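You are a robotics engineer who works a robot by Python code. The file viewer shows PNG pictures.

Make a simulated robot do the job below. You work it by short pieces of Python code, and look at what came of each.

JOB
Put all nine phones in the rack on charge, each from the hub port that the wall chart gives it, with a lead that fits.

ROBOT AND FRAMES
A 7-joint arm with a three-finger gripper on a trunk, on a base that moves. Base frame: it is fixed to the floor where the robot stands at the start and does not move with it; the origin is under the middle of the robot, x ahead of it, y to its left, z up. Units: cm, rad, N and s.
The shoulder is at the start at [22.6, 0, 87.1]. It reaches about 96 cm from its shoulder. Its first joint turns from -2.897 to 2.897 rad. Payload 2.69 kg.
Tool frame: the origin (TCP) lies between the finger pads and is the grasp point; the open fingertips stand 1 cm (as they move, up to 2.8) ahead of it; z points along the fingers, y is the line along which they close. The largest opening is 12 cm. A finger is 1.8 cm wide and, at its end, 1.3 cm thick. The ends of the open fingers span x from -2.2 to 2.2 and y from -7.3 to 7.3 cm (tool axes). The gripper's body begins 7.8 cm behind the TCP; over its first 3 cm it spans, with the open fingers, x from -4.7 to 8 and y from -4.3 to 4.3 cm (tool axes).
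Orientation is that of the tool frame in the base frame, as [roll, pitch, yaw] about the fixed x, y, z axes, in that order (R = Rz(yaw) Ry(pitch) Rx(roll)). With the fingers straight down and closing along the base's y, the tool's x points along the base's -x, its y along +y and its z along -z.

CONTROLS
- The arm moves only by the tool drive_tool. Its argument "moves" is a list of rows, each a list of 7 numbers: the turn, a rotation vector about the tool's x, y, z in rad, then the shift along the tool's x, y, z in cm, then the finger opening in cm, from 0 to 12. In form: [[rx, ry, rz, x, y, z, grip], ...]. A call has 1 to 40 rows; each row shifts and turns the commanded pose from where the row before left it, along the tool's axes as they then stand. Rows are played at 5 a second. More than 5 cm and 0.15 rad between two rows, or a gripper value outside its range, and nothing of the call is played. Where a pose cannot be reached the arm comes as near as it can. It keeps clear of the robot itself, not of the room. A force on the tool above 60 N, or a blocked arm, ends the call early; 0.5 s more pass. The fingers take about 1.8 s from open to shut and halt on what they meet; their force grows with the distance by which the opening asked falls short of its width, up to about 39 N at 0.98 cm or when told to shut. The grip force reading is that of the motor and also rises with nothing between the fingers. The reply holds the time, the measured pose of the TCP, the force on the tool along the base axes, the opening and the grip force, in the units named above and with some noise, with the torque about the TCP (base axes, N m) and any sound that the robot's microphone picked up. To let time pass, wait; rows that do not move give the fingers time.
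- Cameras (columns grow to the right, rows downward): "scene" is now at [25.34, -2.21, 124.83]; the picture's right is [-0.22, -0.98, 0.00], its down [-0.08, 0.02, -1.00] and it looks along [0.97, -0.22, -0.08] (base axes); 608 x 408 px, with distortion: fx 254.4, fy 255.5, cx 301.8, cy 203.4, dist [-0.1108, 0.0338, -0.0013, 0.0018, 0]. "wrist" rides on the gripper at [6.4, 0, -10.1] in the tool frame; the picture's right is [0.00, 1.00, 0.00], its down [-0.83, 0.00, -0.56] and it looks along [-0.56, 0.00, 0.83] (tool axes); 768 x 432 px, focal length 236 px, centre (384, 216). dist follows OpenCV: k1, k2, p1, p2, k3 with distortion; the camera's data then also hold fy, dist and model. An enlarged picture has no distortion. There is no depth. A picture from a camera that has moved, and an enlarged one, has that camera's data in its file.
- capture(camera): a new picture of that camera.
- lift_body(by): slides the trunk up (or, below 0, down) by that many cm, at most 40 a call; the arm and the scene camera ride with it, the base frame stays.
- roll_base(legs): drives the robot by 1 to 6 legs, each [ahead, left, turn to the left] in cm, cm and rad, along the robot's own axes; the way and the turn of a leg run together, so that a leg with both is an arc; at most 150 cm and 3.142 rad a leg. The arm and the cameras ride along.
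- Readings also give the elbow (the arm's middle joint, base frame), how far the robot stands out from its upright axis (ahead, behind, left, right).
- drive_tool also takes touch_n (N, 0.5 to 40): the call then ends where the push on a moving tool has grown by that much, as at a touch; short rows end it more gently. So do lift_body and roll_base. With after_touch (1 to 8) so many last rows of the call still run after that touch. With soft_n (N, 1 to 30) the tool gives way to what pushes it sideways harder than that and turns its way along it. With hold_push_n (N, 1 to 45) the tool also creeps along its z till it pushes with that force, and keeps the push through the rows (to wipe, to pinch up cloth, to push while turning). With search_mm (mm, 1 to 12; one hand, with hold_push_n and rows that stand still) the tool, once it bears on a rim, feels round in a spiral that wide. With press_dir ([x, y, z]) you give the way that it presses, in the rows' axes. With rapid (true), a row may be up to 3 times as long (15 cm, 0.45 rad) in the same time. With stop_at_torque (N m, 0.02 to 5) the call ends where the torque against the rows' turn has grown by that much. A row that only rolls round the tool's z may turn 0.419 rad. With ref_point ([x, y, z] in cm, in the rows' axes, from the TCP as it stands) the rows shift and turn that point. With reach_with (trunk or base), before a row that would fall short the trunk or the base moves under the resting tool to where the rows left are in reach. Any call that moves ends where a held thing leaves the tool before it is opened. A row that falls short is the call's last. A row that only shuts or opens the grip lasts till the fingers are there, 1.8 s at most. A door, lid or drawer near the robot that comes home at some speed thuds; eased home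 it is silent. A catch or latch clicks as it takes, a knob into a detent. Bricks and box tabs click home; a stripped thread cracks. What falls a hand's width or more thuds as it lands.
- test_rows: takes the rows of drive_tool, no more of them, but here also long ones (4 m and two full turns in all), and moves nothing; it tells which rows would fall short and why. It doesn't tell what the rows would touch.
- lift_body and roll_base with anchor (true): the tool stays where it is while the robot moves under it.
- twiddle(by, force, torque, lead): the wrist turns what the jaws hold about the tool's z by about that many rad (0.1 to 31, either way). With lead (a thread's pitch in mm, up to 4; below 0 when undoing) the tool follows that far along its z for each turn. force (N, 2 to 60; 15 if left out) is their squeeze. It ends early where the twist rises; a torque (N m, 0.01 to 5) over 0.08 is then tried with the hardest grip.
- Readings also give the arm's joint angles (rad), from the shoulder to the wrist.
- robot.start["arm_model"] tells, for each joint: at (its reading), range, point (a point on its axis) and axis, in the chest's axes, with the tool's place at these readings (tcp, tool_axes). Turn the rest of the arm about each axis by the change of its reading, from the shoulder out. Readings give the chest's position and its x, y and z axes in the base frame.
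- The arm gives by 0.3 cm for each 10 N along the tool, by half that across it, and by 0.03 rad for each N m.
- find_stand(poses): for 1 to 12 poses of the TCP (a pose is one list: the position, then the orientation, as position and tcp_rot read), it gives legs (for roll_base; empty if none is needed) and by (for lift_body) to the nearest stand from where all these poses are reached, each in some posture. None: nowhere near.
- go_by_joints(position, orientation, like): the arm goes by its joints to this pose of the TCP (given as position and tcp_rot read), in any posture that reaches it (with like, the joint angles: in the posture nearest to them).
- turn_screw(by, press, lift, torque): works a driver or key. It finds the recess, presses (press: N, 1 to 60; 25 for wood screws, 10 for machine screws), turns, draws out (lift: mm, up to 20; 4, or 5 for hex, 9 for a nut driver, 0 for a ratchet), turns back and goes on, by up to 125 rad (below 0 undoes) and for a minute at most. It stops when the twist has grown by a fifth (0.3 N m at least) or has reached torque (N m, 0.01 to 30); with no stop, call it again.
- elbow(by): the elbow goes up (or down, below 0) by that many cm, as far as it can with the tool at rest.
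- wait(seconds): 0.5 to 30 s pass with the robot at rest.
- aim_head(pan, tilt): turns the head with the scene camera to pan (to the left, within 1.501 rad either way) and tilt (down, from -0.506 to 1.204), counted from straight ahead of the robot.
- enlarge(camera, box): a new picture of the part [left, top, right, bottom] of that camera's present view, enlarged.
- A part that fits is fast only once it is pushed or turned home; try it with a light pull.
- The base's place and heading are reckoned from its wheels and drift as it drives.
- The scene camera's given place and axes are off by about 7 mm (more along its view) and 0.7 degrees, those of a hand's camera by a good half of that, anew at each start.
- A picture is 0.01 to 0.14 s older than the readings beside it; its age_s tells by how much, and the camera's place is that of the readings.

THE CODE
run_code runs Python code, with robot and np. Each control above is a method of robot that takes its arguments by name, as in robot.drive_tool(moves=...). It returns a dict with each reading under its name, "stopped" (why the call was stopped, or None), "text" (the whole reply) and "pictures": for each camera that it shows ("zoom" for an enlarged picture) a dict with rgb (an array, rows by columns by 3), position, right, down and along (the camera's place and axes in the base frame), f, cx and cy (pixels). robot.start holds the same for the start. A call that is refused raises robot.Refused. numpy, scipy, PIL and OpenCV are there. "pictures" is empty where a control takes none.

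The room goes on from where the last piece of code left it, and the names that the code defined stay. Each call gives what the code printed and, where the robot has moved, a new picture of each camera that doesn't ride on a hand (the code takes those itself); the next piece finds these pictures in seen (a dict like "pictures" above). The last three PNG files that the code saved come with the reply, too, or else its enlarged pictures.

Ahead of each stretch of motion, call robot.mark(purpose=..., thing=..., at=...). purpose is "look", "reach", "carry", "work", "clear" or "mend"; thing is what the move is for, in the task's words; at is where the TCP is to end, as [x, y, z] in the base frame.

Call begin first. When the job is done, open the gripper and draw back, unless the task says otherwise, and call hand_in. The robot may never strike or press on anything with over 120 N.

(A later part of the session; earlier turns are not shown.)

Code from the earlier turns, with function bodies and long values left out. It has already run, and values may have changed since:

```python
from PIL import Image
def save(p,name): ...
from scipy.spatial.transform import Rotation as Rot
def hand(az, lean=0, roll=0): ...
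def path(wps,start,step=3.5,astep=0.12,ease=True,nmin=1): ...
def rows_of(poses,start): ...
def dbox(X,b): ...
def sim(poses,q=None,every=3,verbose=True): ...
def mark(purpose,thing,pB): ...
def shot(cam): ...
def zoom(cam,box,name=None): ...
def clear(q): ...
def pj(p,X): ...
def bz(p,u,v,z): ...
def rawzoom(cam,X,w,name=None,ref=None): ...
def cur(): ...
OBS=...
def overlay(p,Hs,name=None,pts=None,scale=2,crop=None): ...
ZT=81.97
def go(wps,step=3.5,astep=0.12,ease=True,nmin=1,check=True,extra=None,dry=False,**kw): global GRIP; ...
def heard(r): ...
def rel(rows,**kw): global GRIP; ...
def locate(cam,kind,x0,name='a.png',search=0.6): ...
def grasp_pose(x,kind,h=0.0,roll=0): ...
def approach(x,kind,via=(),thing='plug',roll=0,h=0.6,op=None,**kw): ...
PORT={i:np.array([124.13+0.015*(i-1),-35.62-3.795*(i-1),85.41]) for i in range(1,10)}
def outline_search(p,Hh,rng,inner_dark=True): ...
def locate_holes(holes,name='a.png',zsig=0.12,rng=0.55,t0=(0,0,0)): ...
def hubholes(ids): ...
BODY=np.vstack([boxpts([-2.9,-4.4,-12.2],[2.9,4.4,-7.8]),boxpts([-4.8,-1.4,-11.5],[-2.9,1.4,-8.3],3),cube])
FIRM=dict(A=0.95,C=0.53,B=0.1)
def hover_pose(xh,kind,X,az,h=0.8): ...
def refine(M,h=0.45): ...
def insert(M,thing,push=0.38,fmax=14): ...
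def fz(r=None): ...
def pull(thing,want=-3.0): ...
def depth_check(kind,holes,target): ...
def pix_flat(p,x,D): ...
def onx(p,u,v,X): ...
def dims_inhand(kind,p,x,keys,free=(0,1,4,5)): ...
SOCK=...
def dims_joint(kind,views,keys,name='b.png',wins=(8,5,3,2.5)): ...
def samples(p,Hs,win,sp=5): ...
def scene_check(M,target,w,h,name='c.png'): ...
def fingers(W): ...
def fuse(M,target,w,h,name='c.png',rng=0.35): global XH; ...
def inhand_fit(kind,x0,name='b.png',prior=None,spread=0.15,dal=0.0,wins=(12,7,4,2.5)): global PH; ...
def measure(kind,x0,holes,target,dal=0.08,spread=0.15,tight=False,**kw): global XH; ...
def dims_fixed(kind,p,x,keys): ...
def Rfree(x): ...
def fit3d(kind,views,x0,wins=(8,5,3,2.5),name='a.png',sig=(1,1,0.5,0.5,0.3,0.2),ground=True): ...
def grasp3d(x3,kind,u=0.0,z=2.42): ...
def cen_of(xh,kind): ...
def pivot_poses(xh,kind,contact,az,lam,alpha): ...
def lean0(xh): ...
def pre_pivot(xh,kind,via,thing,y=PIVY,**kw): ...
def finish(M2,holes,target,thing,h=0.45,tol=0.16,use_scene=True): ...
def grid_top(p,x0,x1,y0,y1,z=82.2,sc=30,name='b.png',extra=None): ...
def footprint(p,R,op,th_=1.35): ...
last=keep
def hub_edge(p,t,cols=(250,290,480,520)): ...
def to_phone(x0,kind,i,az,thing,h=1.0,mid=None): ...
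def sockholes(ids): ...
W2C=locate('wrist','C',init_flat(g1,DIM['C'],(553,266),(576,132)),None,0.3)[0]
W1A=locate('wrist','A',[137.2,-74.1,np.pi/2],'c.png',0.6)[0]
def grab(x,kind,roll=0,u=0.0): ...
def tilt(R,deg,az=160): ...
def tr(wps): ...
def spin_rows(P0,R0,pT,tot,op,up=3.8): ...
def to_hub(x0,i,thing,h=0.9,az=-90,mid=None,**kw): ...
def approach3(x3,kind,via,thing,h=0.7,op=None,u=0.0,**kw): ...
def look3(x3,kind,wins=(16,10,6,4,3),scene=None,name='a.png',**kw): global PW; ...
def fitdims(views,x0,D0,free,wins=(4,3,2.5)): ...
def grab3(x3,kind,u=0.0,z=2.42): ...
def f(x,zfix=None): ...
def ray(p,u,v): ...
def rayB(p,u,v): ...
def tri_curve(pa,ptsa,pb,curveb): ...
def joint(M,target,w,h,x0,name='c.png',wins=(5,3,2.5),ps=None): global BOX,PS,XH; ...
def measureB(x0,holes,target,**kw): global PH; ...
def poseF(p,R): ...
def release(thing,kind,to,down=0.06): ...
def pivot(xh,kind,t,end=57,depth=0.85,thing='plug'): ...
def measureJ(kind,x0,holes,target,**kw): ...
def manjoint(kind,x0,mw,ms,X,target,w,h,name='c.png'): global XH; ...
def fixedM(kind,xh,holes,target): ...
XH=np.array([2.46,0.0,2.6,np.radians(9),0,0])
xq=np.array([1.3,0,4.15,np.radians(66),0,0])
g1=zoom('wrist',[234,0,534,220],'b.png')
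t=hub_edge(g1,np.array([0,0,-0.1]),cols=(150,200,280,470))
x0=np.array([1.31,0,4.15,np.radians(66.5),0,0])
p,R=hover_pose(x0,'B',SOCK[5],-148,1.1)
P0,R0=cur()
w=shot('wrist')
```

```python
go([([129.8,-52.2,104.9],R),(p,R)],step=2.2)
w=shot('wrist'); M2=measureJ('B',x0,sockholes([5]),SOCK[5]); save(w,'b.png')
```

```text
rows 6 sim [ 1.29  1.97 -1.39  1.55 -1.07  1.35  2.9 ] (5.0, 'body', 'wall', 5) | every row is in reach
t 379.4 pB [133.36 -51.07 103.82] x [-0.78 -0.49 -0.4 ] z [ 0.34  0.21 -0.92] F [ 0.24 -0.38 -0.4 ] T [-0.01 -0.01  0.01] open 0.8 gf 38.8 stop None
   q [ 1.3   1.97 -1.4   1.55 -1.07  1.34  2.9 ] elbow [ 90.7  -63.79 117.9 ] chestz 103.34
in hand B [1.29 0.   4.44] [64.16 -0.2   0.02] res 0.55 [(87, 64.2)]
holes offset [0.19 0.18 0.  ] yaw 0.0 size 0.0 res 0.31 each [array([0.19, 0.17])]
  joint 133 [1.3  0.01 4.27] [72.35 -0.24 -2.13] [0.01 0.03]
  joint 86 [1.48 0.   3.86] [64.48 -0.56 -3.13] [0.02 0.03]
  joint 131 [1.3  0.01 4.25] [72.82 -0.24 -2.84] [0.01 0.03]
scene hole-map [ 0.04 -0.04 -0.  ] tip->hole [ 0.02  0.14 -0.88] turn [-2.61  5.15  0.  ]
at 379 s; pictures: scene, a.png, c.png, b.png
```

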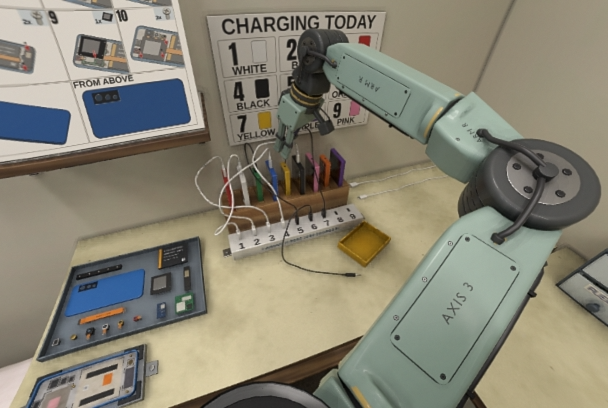

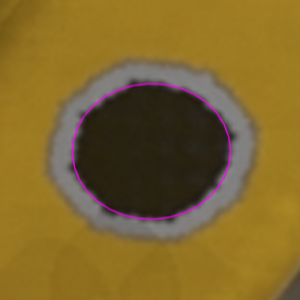

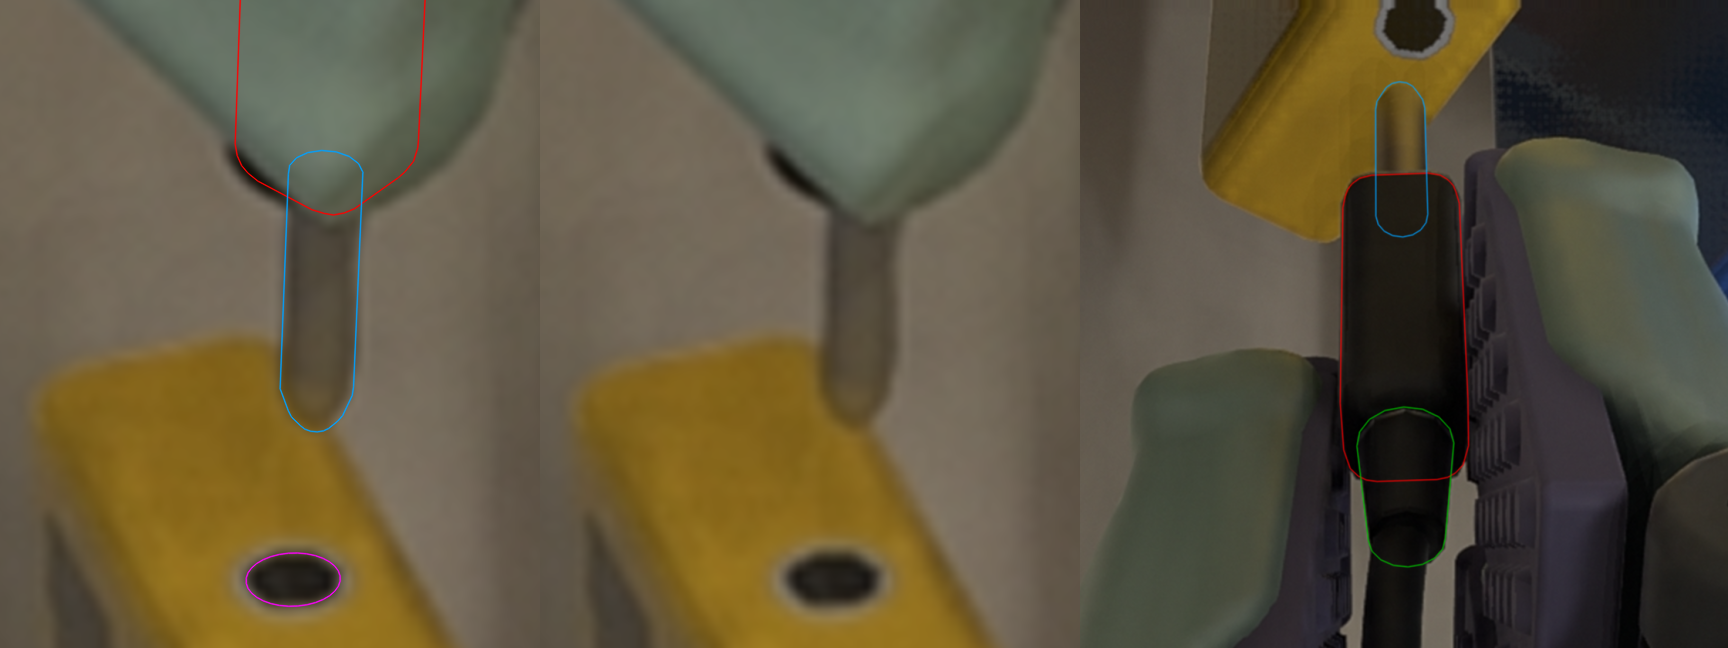

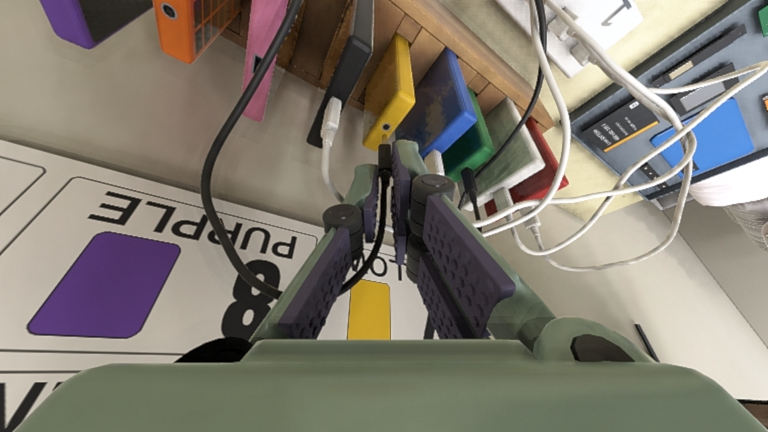

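```python
M2['Rw']=Rot.from_rotvec(Rot.from_matrix(M2['Rw']).as_rotvec()*0.85).as_matrix()
mark('work','press the barrel plug into the yellow phone',cur()[0]+M2['X']-M2['tip']-[0,0,1.4])
refine(M2,0.42); XB=XH.copy(); M3=measureJ('B',XH,sockholes([5]),SOCK[5])
```

```text
t 380.5 pB [133.75 -50.73 103.39] x [-0.81 -0.5  -0.32] z [ 0.27  0.18 -0.95] F [-1.06 -0.42 -0.6 ] T [ 0.02 -0.    0.  ] open 0.8 gf 38.4 stop None
   q [ 1.23  2.   -1.44  1.49 -1.06  1.41  2.9 ] elbow [ 92.88 -62.76 118.89] chestz 103.35
in hand B [1.22 0.01 4.56] [70.53 -0.26 -2.23] res 0.48 [(94, 70.5)]
holes offset [ 0.01  0.14 -0.  ] yaw 0.01 size -0.001 res 0.31 each [array([-0.  ,  0.13])]
  joint 131 [1.33 0.   4.2 ] [72.41 -0.25 -2.11] [0.01 0.03]
  joint 131 [1.33 0.   4.2 ] [72.4  -0.25 -2.1 ] [0.01 0.03]
  joint 131 [1.33 0.   4.2 ] [72.42 -0.26 -2.07] [0.01 0.03]
scene hole-map [ 0.06 -0.05 -0.  ] tip->hole [-0.06 -0.02 -0.47] turn [-0.76  0.81  0.  ]
at 380 s; pictures: scene, b.png, a.png, c.png
```

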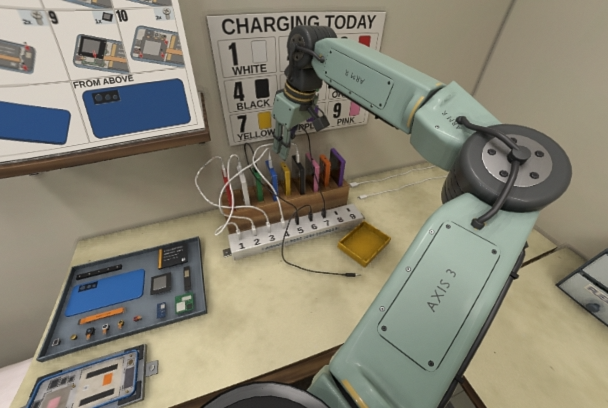

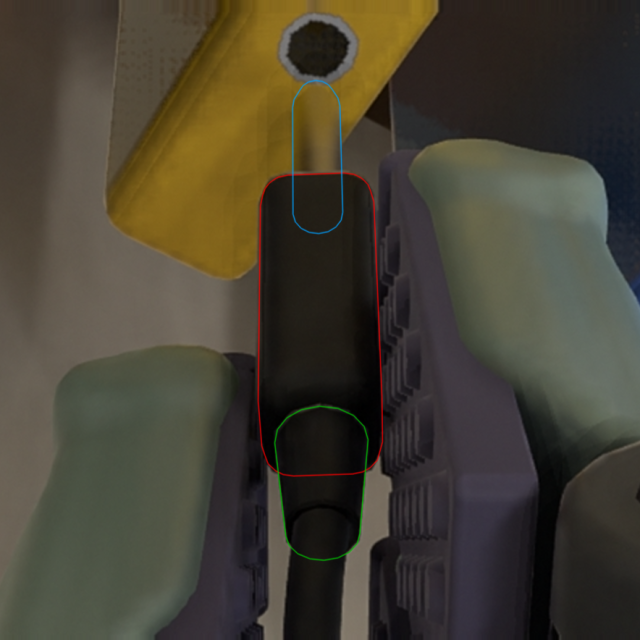

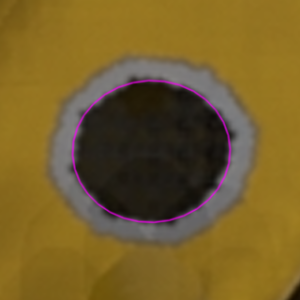

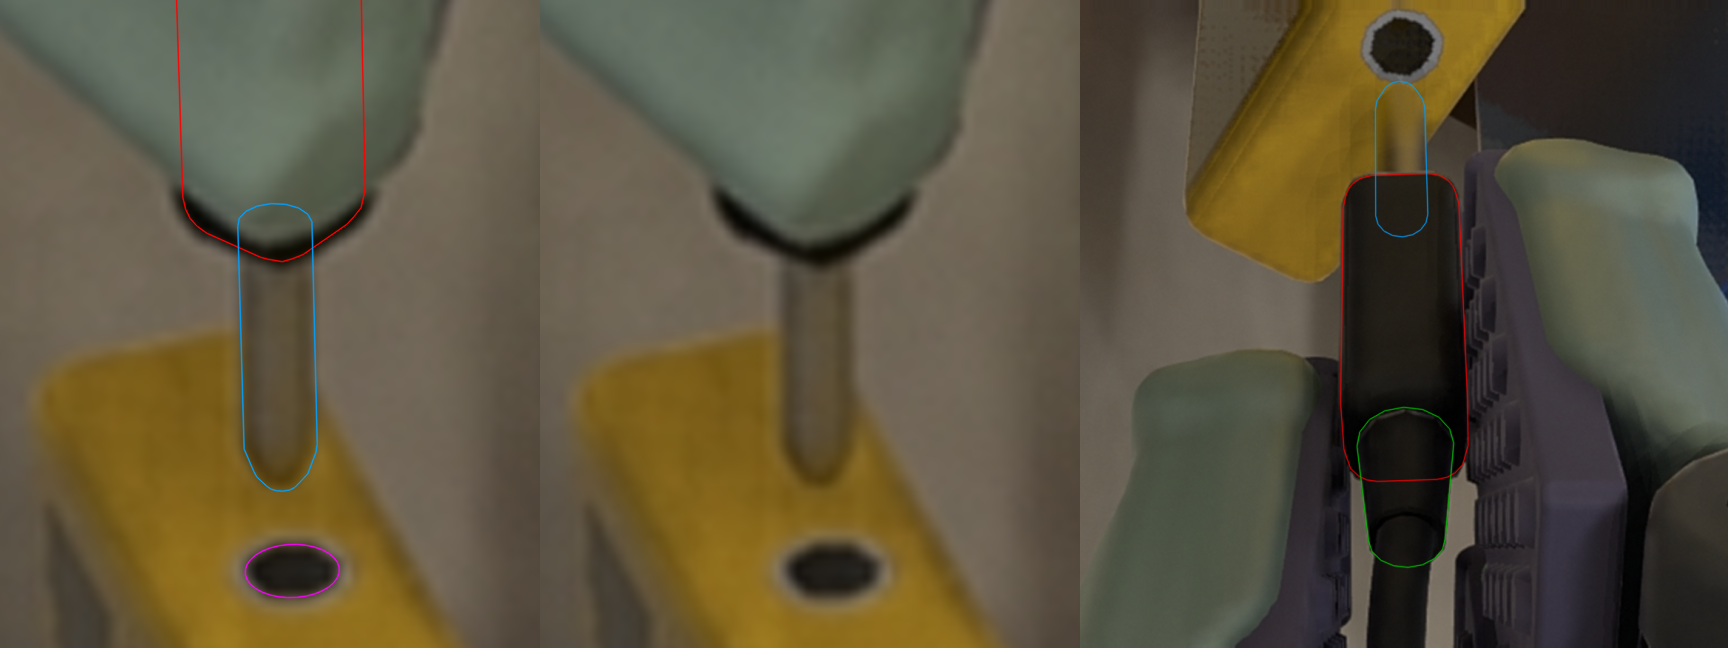

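```python
r=insert(M3,'barrel plug into the yellow phone',push=0.42,fmax=12)
if heard(r) and fz()[2]>3: pull('barrel plug',-6.5); print(last['mean force'])
zoom('wrist',[320,105,448,177],'a.png'); p2=zoom('scene',[200,100,480,300],'b.png')
pz=rawzoom('scene',SOCK[5]+[0,0,0.5],100); u=pj(pz,SOCK[5]+[0,0,0.5]); b=(int(u[0]-45),int(u[1]-45),int(u[0]+45),int(u[1]+65)); u0=pj(PS,SOCK[5]+[0,0,0.5]); b0=(int(u0[0]-45),int(u0[1]-45),int(u0[0]+45),int(u0[1]+65))
Image.fromarray(np.hstack([overlay(PS,{},scale=6,crop=b0),overlay(pz,{},scale=6,crop=b)])).save('c.png')
```

```text
t 383.4 pB [133.76 -50.61 101.55] x [-0.8  -0.5  -0.32] z [ 0.27  0.18 -0.95] F [ 1.21 -1.3   7.4 ] T [-0.05 -0.03 -0.03] open 0.8 gf 39.0 stop None
   q [ 1.24  1.97 -1.45  1.52 -1.09  1.39  2.92] elbow [ 92.81 -63.5  117.63] chestz 103.29
   ['heard: snap']
   ['heard: snap']
t 384.3 pB [133.72 -50.62 101.75] x [-0.81 -0.5  -0.32] z [ 0.26  0.17 -0.95] F [ 0.69 -0.41 -1.  ] T [ 0.02  0.02 -0.02] open 0.8 gf 38.9 stop None
   q [ 1.23  1.97 -1.45  1.52 -1.09  1.39  2.92] elbow [ 92.81 -63.5  117.63] chestz 103.28
[0.29, 0.47, -1.32]
at 384 s; pictures: scene, a.png, b.png, c.png
```

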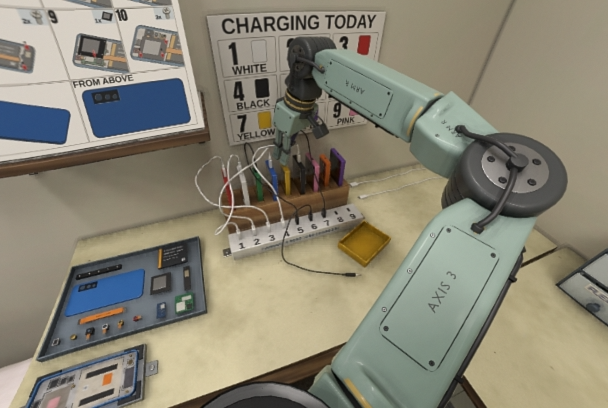

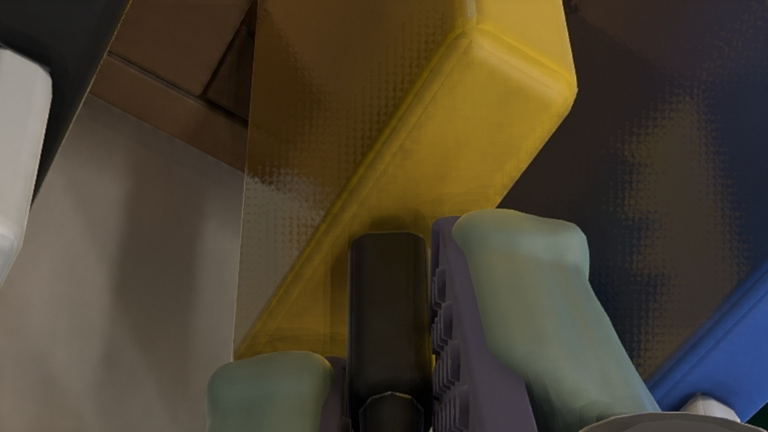

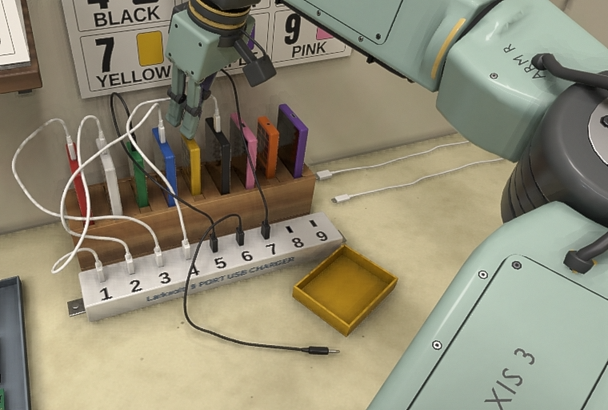

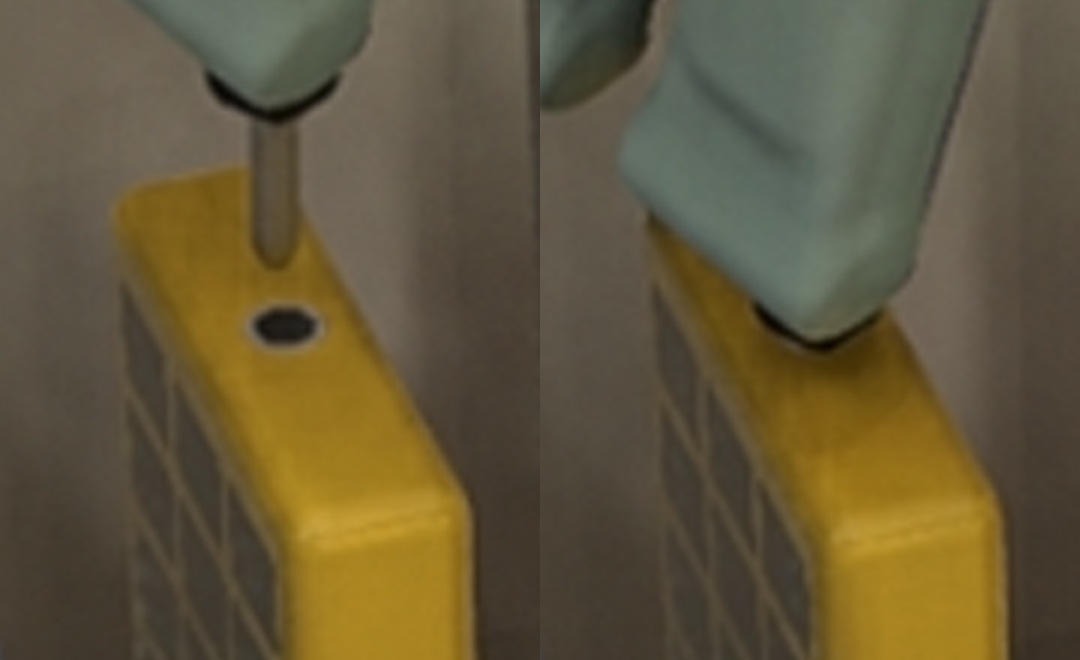

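```python
print(W1A,W2C); xw,pp=locate('scene','A',W1A,'a.png',search=0.3); xc,pc=locate('scene','C',W2C,'b.png',search=0.3)
print(BODY.min(0),BODY.max(0)); print(np.unique(np.round(BODY[:,[2,1]],1),axis=0).tolist())
P0,R0=cur()
for roll in (-8,-10,-12):
    pg,Rg=grasp_pose(xw,'A',0.8,roll)
    W=[(P0-R0[:,2]*4,R0,2),(np.array([128,-52.5,107.5]),hand(-135,15),2),(np.array([119,-55,107.]),hand(-85,6),2),(np.array([116.5,-69,101.]),hand(-5),2),(np.array([126,-78.5,94.]),hand(72,0,roll*0.7),2),(pg+[-1.2,-0.4,4],Rg,2),(pg,Rg,2),(pg-[0,0,0.8],Rg,2)]
    ps=path(W,(P0,R0,.5),6,0.25,False); q,wst=sim(ps,verbose=False); print(roll,pg,q,wst,clear(q),robot.test_rows(moves=rows_of(ps,(P0,R0)))['text'][:160])
    B=pg-[0,0,.5]+BODY@Rg.T; print('   max X',B[:,0].max(),'to phones',dbox(B,OBS['phones']).min())
```

```text
[137.19 -73.85   1.58] [130.82 -73.79   1.58]
scene A [137.06 -73.75] 92.0 res 0.61 scores [31, 31, 29, 29, 29, 28, 28]
scene C [130.7  -73.93] 88.9 res 0.91 scores [27, 27, 27, 27, 27, 26, 26]
[ -4.8   -4.4  -12.75] [ 8.75  4.4  -7.8 ]
[[-12.8, -1.6], [-12.8, 0.0], [-12.8, 1.6], [-12.2, -4.4], [-12.2, -2.2], [-12.2, 0.0], [-12.2, 2.2], [-12.2, 4.4], [-12.0, -1.6], [-12.0, 0.0], [-12.0, 1.6], [-11.7, -1.6], [-11.7, 0.0], [-11.7, 1.6], [-11.5, -1.4], [-11.5, 0.0], [-11.5, 1.4], [-11.3, -1.6], [-11.3, 0.0], [-11.3, 1.6], [-11.1, -4.4], [-11.1, -2.2], [-11.1, 0.0], [-11.1, 2.2], [-11.1, 4.4], [-11.0, -1.6], [-11.0, 0.0], [-11.0, 1.6], [-10.6, -1.6], [-10.6, 0.0], [-10.6, 1.6], [-10.2, -1.6], [-10.2, 0.0], [-10.2, 1.6], [-10.0, -4.4], [-10.0, -2.2], [-10.0, 0.0], [-10.0, 2.2], [-10.0, 4.4], [-9.9, -1.6], [-9.9, -1.4], [-9.9, 0.0], [-9.9, 1.4], [-9.9, 1.6], [-9.1, -1.6], [-9.1, 0.0], [-9.1, 1.6], [-8.9, -4.4], [-8.9, -2.2], [-8.9, 0.0], [-8.9, 2.2], [-8.9, 4.4], [-8.3, -1.4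], [-8.3, 0.0], [-8.3, 1.4], [-7.8, -4.4], [-7.8, -2.2], [-7.8, 0.0], [-7.8, 2.2], [-7.8, 4.4]]
-8 [136.75 -76.13  85.59] [ 1.02  1.55 -1.33  0.73 -1.72  1.59 -1.91] (0.2, 'body', 'wall', 18) (0.2, 'body', 'wall') every row is in reach
   max X 140.12679571601078 to phones 0.6837461050319007
-10 [136.66 -76.14  85.58] [ 1.06  1.54 -1.32  0.8  -1.72  1.56 -1.89] (0.6, 'body', 'wall', 18) (0.6, 'body', 'wall') every row is in reach
   max X 139.73758006937334 to phones 0.7013161973113711
-12 [136.56 -76.14  85.56] [ 1.09  1.52 -1.31  0.86 -1.72  1.54 -1.87] (0.7, 'body', 'phones', 18) (0.7, 'body', 'phones') every row is in reach
   max X 139.34532963026092 to phones 0.7188485308668788
at 384 s; pictures: scene, a.png, b.png
```

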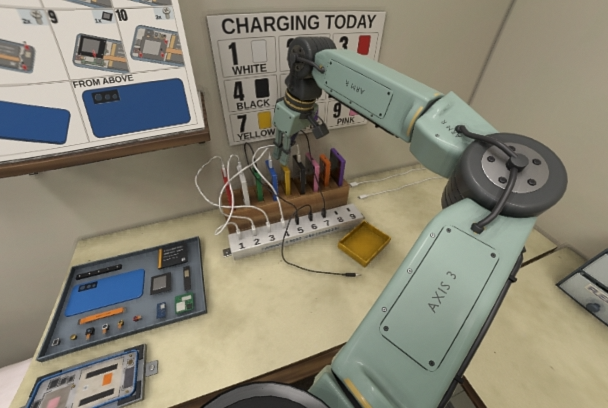

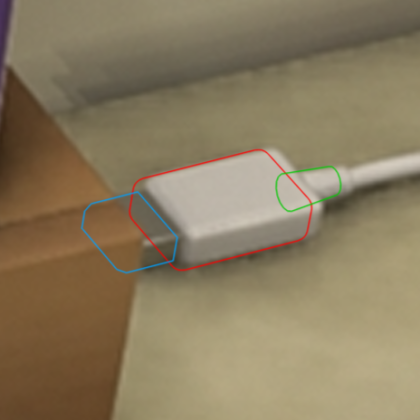

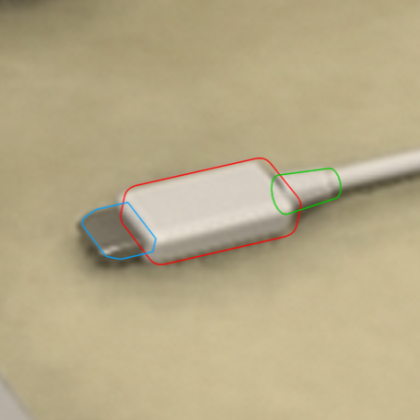

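```python
xw=np.array([137.15,-74.0,np.radians(90.8)]); roll=-11; pg,Rg=grasp_pose(xw,'A',0.95,roll); pg=pg+[0,-0.2,0]
P0,R0=cur(); mark('clear','barrel plug in the yellow phone',[128,-52.5,107.5])
rel([[0,0,0,*(R0.T@np.array([0,0,-0.08])),1.75],[0,0,0,0,0,0,1.75]]); P0,R0=cur()
mark('reach','wide plug of the white lead by the wall',pg-[0,0,0.6])
go([(P0-R0[:,2]*4,R0),([128,-52.5,107.5],hand(-135,15)),([119,-55,107.],hand(-85,6),2.7),([116.5,-69,101.],hand(-5)),([126,-79,94.],hand(72,0,roll*0.7)),(pg+[-1.8,-0.9,3.5],Rg)],astep=0.14)
p2=zoom('scene',[230,100,470,300],'b.png'); save(shot('wrist'),'c.png'); xw2,pw=locate('wrist','A',xw,'a.png')
```

```text
t 385.1 pB [133.73 -50.61 101.78] x [-0.81 -0.5  -0.32] z [ 0.26  0.17 -0.95] F [0.39 1.05 0.9 ] T [-0.01 -0.01  0.01] open 1.8 gf 0.0 stop None
   q [ 1.23  1.97 -1.45  1.52 -1.09  1.39  2.92] elbow [ 92.81 -63.5  117.63] chestz 103.28
rows 34 sim [ 1.11  1.59 -1.29  0.84 -1.69  1.61 -1.87] (2.6, 'body', 'wall', 33) | every row is in reach
t 392.4 pB [134.69 -77.37  88.75] x [-0.01  1.    0.  ] z [ 0.19  0.   -0.98] F [ 0.6  -0.36  0.1 ] T [-0.05 -0.02 -0.01] open 2.68 gf 0.0 stop None
   q [ 1.13  1.65 -1.44  0.85 -1.55  1.55 -1.86] elbow [ 97.02 -63.98 106.58] chestz 103.21
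wrist A [137.27 -73.9 ] 90.5 res 0.61 scores [195, 195, 195, 195, 154, 110, 100]
at 392 s; pictures: scene, b.png, c.png, a.png
```

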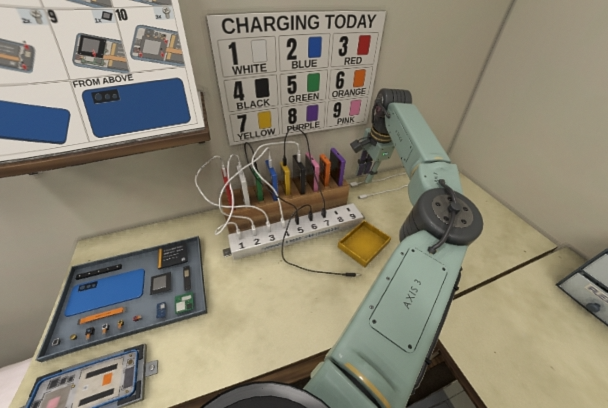

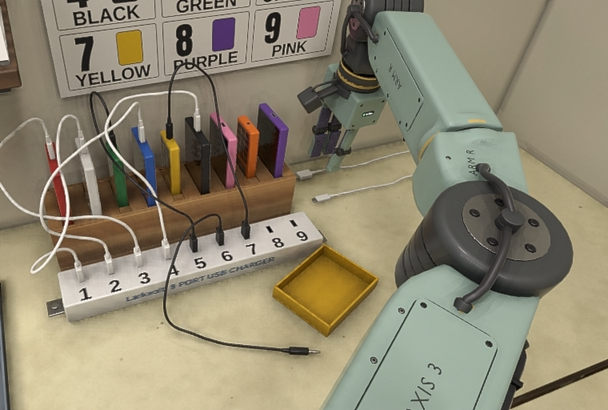

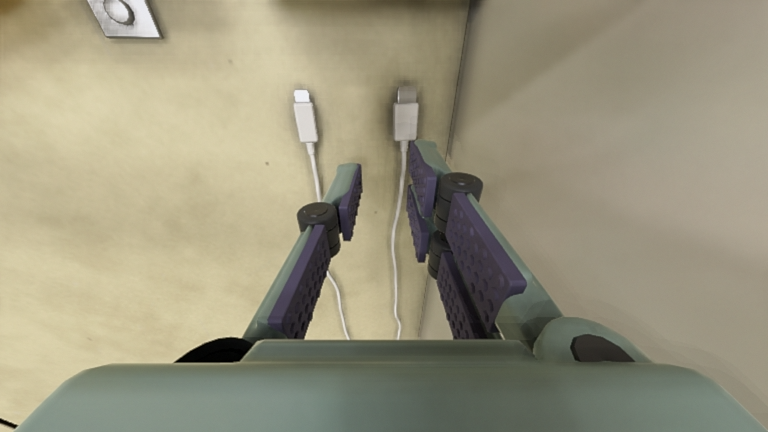

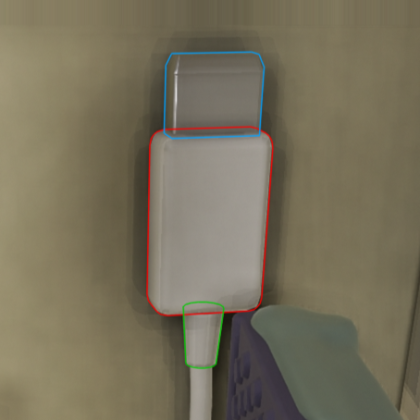

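```python
w=shot('wrist'); print([bz(w,*u,ZT).round(2) for u in [(464,60),(450,160),(429,290)]])
xw=xw2; pg,Rg=grasp_pose(xw,'A',0.95,roll); pg=pg+[-0.15,-0.05,0]
go([(pg+[-0.1,-0.15,1.3],Rg),(pg,Rg)],step=1.5,touch_n=3)
xw2,pw=locate('wrist','A',xw,'a.png',search=0.2); p2=zoom('scene',[320,120,420,200],'b.png')
```

```text
[array([140.98, -71.62,  81.97]), array([141.17, -78.1 ,  81.97]), array([141.28, -93.47,  81.97])]
rows 5 sim [ 1.08  1.61 -1.46  0.82 -1.57  1.5  -1.85] (0.8, 'body', 'wall', 3) | every row is in reach
t 394.4 pB [136.65 -76.46  85.78] x [-0.01  1.    0.  ] z [ 0.19  0.   -0.98] F [0.14 0.04 0.1 ] T [-0.03  0.03  0.01] open 2.68 gf 0.1 stop None
   q [ 1.07  1.61 -1.46  0.8  -1.57  1.5  -1.85] elbow [ 98.72 -63.07 104.95] chestz 103.21
wrist A [137.24 -73.97] 90.5 res 0.86 scores [154, 154, 153, 153, 153, 153, 153]
at 394 s; pictures: scene, a.png, b.png
```

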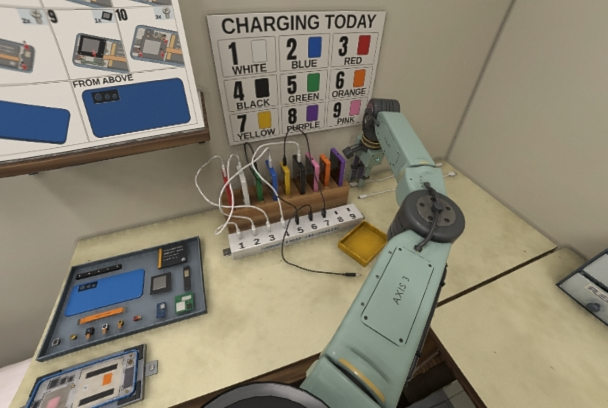

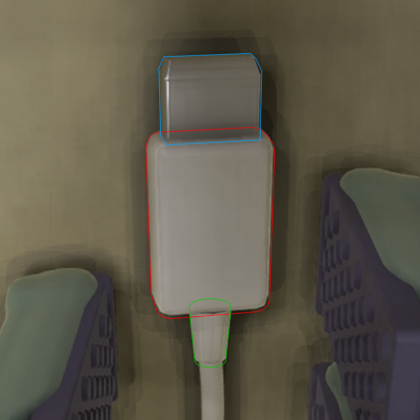

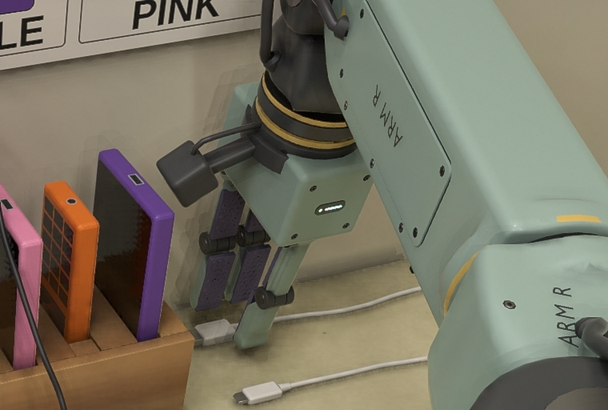

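```python
GRIP=2.35
XH1=grab(xw2,'A',roll=-8,u=-0.05)
XH2=inhand_fit('A',np.array([2.3,0,2.72,0,0,0]),dal=0.05,prior=[0.3,0.06,0.2,0.03,0.03,0.03]); print(last['text'][:520])
```

```text
grab corr [0.17 0.21 0.04] 0.98 [ 2.82 -0.    0.  ]
t 396.9 pB [136.89 -76.26  85.05] x [-0.01  1.    0.  ] z [ 0.14  0.   -0.99] F [-0.04  0.14 -0.4 ] T [-0.03  0.01  0.  ] open 1.62 gf 11.6 stop None
   q [ 1.02  1.61 -1.48  0.72 -1.57  1.53 -1.88] elbow [100.41 -62.06 105.12] chestz 103.21
in hand A [ 2.32 -0.01  2.86] [-0.01  0.01  7.03] res 0.33 [(130, -0.0), (129, -0.0), (81, 3.9)]
in hand A [ 2.32 -0.01  2.85] [-0.31  0.05  6.74] res 0.33 [(130, -0.3), (130, -0.3), (130, -0.3), (129, -0.1), (129, -0.1), (124, 0.8)]
time: 396.9
position: [156.58, 4.14, 85.04]
tcp_rot: [2.997, 0.0, 2.108]
wrist_force: [-0.1, 0.1, -0.4]
mean force: [0.15, -0.01, 0.26]
torque: [-0.03, -0.01, 0.0]
opening: 1.62
grip_force: 11.6
joint angles: [1.021, 1.613, -1.475, 0.723, -1.571, 1.529, -1.883]
elbow: [118.02, -2.2, 105.12]
joints allow a turn about the tool's z of: [4.887, -1.047]
a touch in row 5; it went on from row 9
trunk travel left (down, up): [-60.9, 0.4]
robot x, y, heading: [65.29, 0.77, 0.528]
stands out: [84.0, 30.6, 30.6, 47.4]
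chest p
at 397 s; pictures: scene, b.png
```

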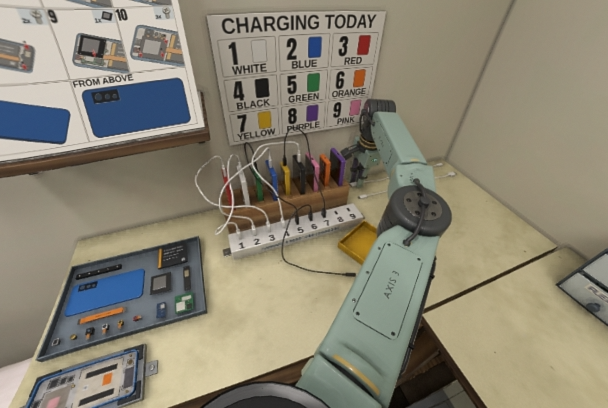

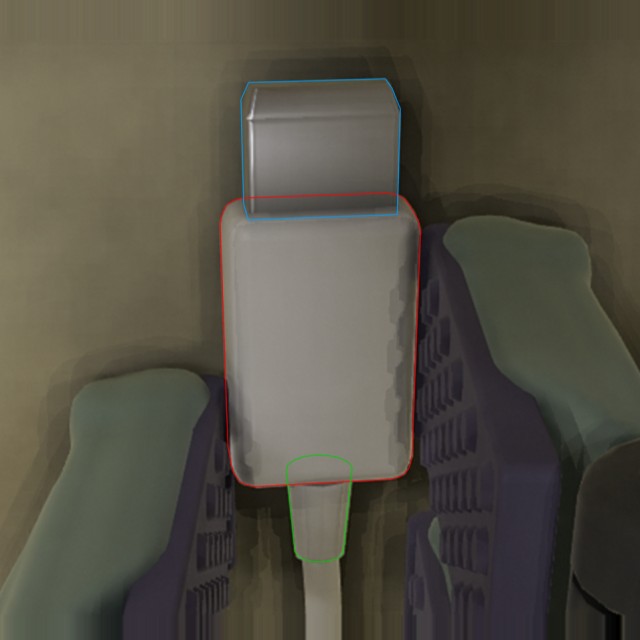

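```python
P0,R0=cur(); ctr=P0+R0@np.array([0,0,2.85]); tgt=ctr+[-2.7,0,0]; mark('carry','wide plug, away from the wall',P0+[-2.7,0,0])
rel([[0,0,0,*(R0.T@np.array(v)),GRIP] for v in ([-0.7,0,0.06],[-1.3,0,0],[-0.7,0,0])])
P0,R0=cur(); xw=np.r_[(P0+R0@XH2[:3])[:2],np.radians(90.5)]; mark('reach','wide plug, a deeper pinch',P0)
pg,Rg=grasp_pose(xw,'A',0.42,-1.5); print(pg-P0)
rel([[0,0,0,0,0,0,2.15]]); go([(pg,Rg)],nmin=3,astep=0.05)
xw2,pw=locate('wrist','A',xw,'a.png',search=0.2)
```

```text
t 397.9 pB [134.05 -76.24  85.22] x [-0.01  1.   -0.  ] z [ 0.14 -0.   -0.99] F [-0.07 -0.31 -0.1 ] T [-0.02  0.01  0.  ] open 1.62 gf 11.0 stop None
   q [ 1.14  1.61 -1.47  0.92 -1.57  1.53 -1.81] elbow [ 96.78 -64.44 105.03] chestz 103.21
[ 0.33 -0.06  0.02]
t 398.5 pB [134.06 -76.23  85.2 ] x [-0.01  1.   -0.  ] z [ 0.14 -0.   -0.99] F [0.36 0.6  1.1 ] T [-0.03  0.02 -0.02] open 2.16 gf 0.1 stop None
   q [ 1.14  1.61 -1.47  0.91 -1.57  1.53 -1.81] elbow [ 96.94 -64.38 104.91] chestz 103.21
rows 5 sim [ 1.01  1.63 -1.51  0.7  -1.57  1.63 -1.9 ] (0.8, 'body', 'phones', 0) | every row is in reach
t 400.1 pB [134.56 -76.29  85.29] x [-0.01  1.   -0.  ] z [ 0.03 -0.   -1.  ] F [ 0.45 -0.61 -0.7 ] T [-0.03  0.02  0.02] open 2.16 gf 0.0 stop None
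   q [ 1.    1.63 -1.51  0.69 -1.57  1.63 -1.9 ] elbow [100.98 -61.73 105.76] chestz 103.21
wrist A [134.58 -73.98] 92.5 res 0.41 scores [208, 207, 181, 180, 180, 180, 180]
at 400 s; pictures: scene, a.png
```

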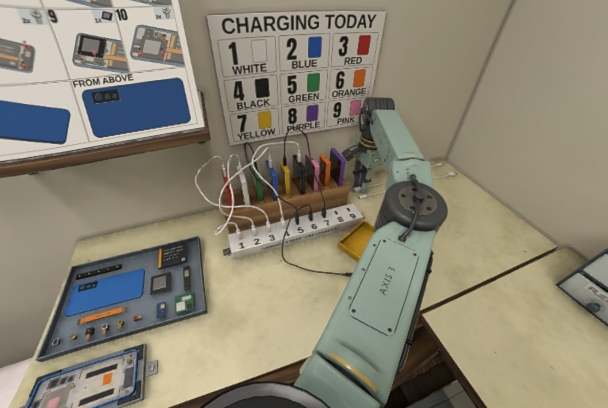

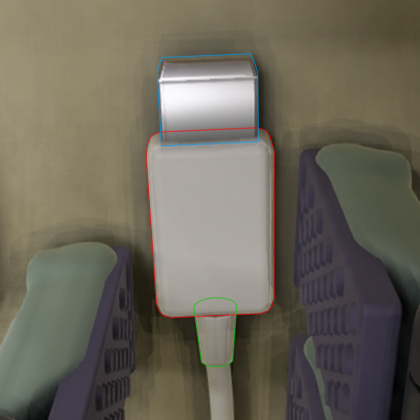

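```python
XH=grab(xw2,'A',roll=-1.5,u=0.0); assert 1.5<last['opening']<1.7 and 2.1<XH[0]<2.6 and XH[2]<2.75
XH[3:]=0; XH[1]=0
via=[([132.5,-77.6,90.5],hand(90,0,-5)),([124,-79,103],tilt(hand(75),16,160)),([116,-74.5,109],tilt(hand(48),18,160)),([110,-65,100],tilt(hand(18),4,160)),([113.3,-60.8,92],hand(0,11))]
ps=pre_pivot(XH,'A',via,'wide plug to port 8',y=-60.5,dry=True)
```

```text
grab corr [-0.06  0.05  0.  ] 0.47 [-0.    0.   -1.97]
t 403.0 pB [134.58 -76.39  84.95] x [-0.04  1.   -0.  ] z [ 0.02 -0.   -1.  ] F [-1.21 -0.68  0.3 ] T [0.01 0.03 0.02] open 1.61 gf 10.5 stop None
   q [ 0.99  1.63 -1.52  0.67 -1.57  1.63 -1.94] elbow [101.31 -61.39 105.43] chestz 103.21
in hand A [2.46 0.01 2.58] [-2.45 -0.14  1.02] res 0.29 [(141, -2.5), (105, -8.0), (102, -0.0)]
rows 22 sim [ 1.42  1.87 -1.64  1.72 -1.22  1.7   0.26] (1.3, 'body', 'phones', 0) | every row is in reach
at 403 s; pictures: scene, b.png
```

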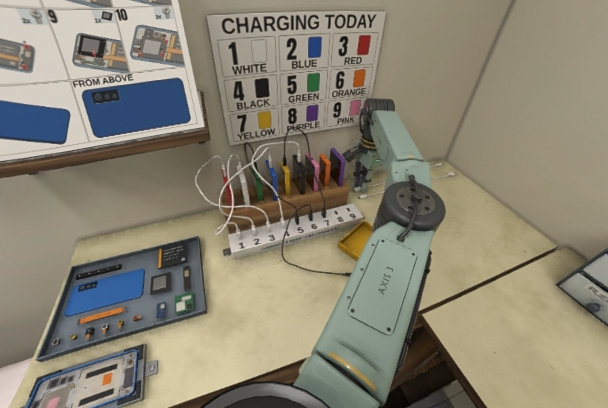

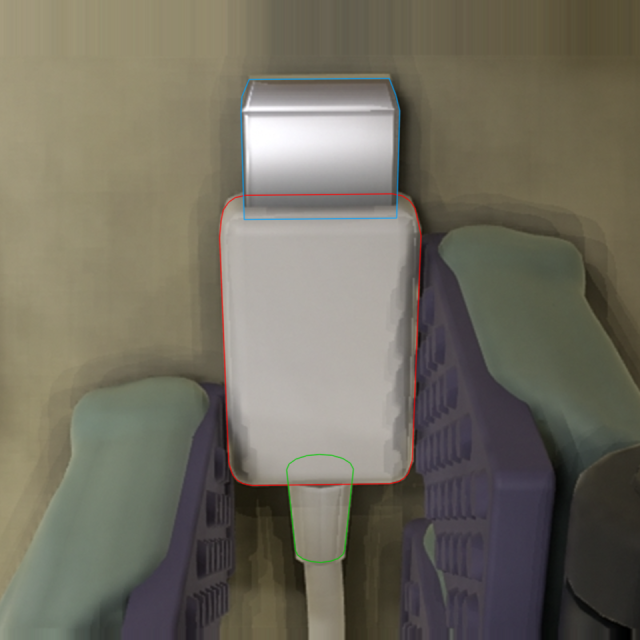

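```python
pre_pivot(XH,'A',via,'wide plug to port 8',y=-60.5)
g1=zoom('wrist',[234,0,534,220],'a.png'); p2=zoom('scene',[240,110,500,330],'c.png')
for i in (8,9): print(i,pj(g1,PORT[i]-[0.66,0,0]))
t=hub_edge(g1,np.array([0,0,-0.1]),cols=(250,290,470,520)); print(t); inhand_fit('A',XH,dal=0.05);
```

```text
rows 22 sim [ 1.42  1.87 -1.64  1.72 -1.22  1.7   0.26] (1.3, 'body', 'phones', 0) | every row is in reach
t 407.9 pB [117.29 -60.4   87.65] x [ 0.97  0.01 -0.24] z [-0.24  0.   -0.97] F [ 0.13  0.62 -0.3 ] T [-0.01 -0.    0.02] open 1.61 gf 11.0 stop None
   q [ 1.41  1.87 -1.65  1.71 -1.22  1.69  0.27] elbow [ 87.38 -66.59 113.39] chestz 103.21
8 [489.92  56.74]
9 [704.91  57.01]
edge X [120.33 120.34 120.36 120.35] expected 120.47
[-0.07  0.   -0.1 ]
in hand A [ 2.46 -0.    2.55] [-3.91 -0.53  0.15] res 0.42 [(139, -3.9), (138, -3.9), (138, -3.9), (137, 1.6), (137, 1.6), (137, 1.5)]
at 409 s; pictures: scene, a.png, c.png, b.png
```

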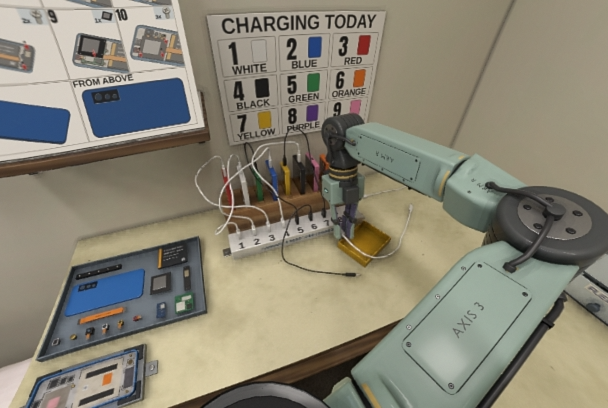

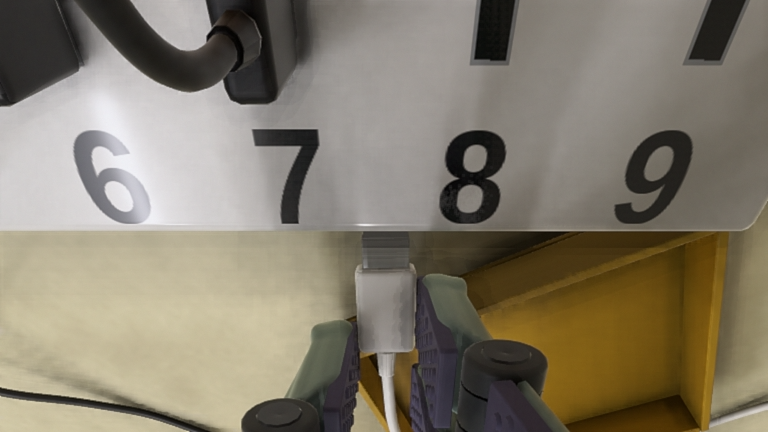

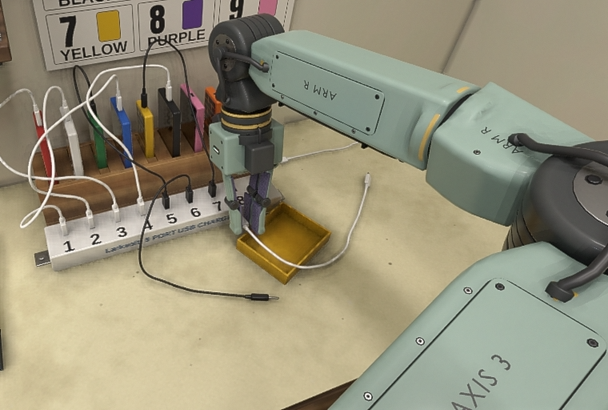

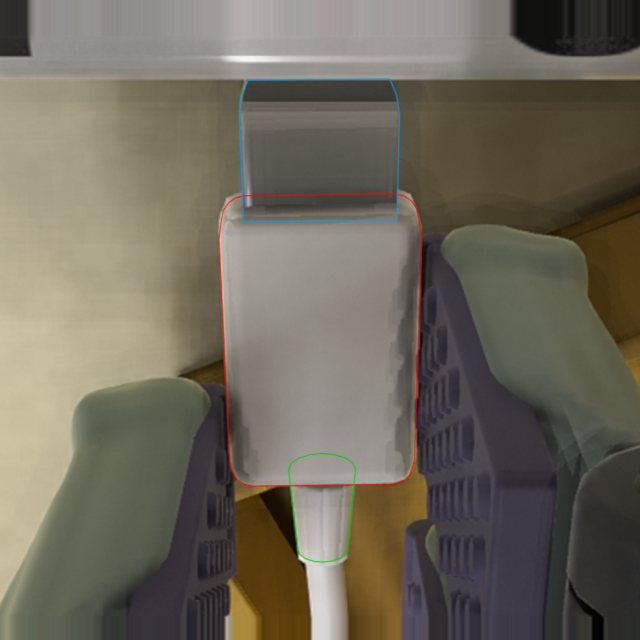

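```python
XH=np.array([2.46,0,2.57,np.radians(-1),0,0])
x0=pivot(XH,'A',np.array([-0.05,0,0.03]),end=59,depth=0.82,thing='wide plug')
to_hub(x0,8,'wide plug to port 8',h=1.0,mid=[([120.8,-62.8,92.8],hand(-52,13))])
M=measure('A',x0,hubholes([8,9]),PORT[8]); print(x0); M2=fuse(M,PORT[8],1.325,0.565,rng=0.5)
```

```text
t 411.1 pB [118.53 -60.59  89.45] x [ 1.   -0.   -0.04] z [-0.04 -0.   -1.  ] F [-4.22 -0.64 -1.3 ] T [0.   0.13 0.03] open 1.61 gf 11.7 stop None
   q [ 1.52  1.87 -1.55  1.81 -1.26  1.56  0.28] elbow [ 83.97 -67.12 114.  ] chestz 103.21
rows 17 sim [ 1.37  1.83 -1.7   1.25 -0.75  1.62  1.42] (1.6, 'body', 'phones', 16) | every row is in reach
t 414.8 pB [124.3  -63.06  91.78] x [ 0.   -0.86 -0.52] z [ 0.    0.52 -0.86] F [ 0.03  0.45 -0.4 ] T [-0.01 -0.    0.  ] open 1.61 gf 23.2 stop None
   q [ 1.36  1.83 -1.7   1.24 -0.75  1.62  1.42] elbow [ 89.1  -66.64 111.87] chestz 103.21
in hand A [ 1.5  -0.01  4.2 ] [50.29 -0.81 -0.5 ] res 0.3 [(117, 50.3), (115, 50.6), (115, 50.6), (115, 50.6), (115, 50.6), (115, 50.6)]
holes offset [0.06 0.26 0.01] yaw 0.03 size 0.001 res 0.07 each [array([0.06, 0.26]), array([0.07, 0.26])]
tip->hole [-0.05  0.38 -1.11] turn [ 8.51  0.99 -0.4 ]
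[1.38 0.   4.21 1.03 0.   0.  ]
depth shift -0.08 [(-0.27, 0.041), (-0.25, 0.041), (-0.08, 0.071), (0.05, 0.043), (0.07, 0.043)] scene hole-map [0.   0.01 0.  ] tip->hole [-0.05  0.44 -1.16]
at 415 s; pictures: scene, b.png, a.png, c.png
```

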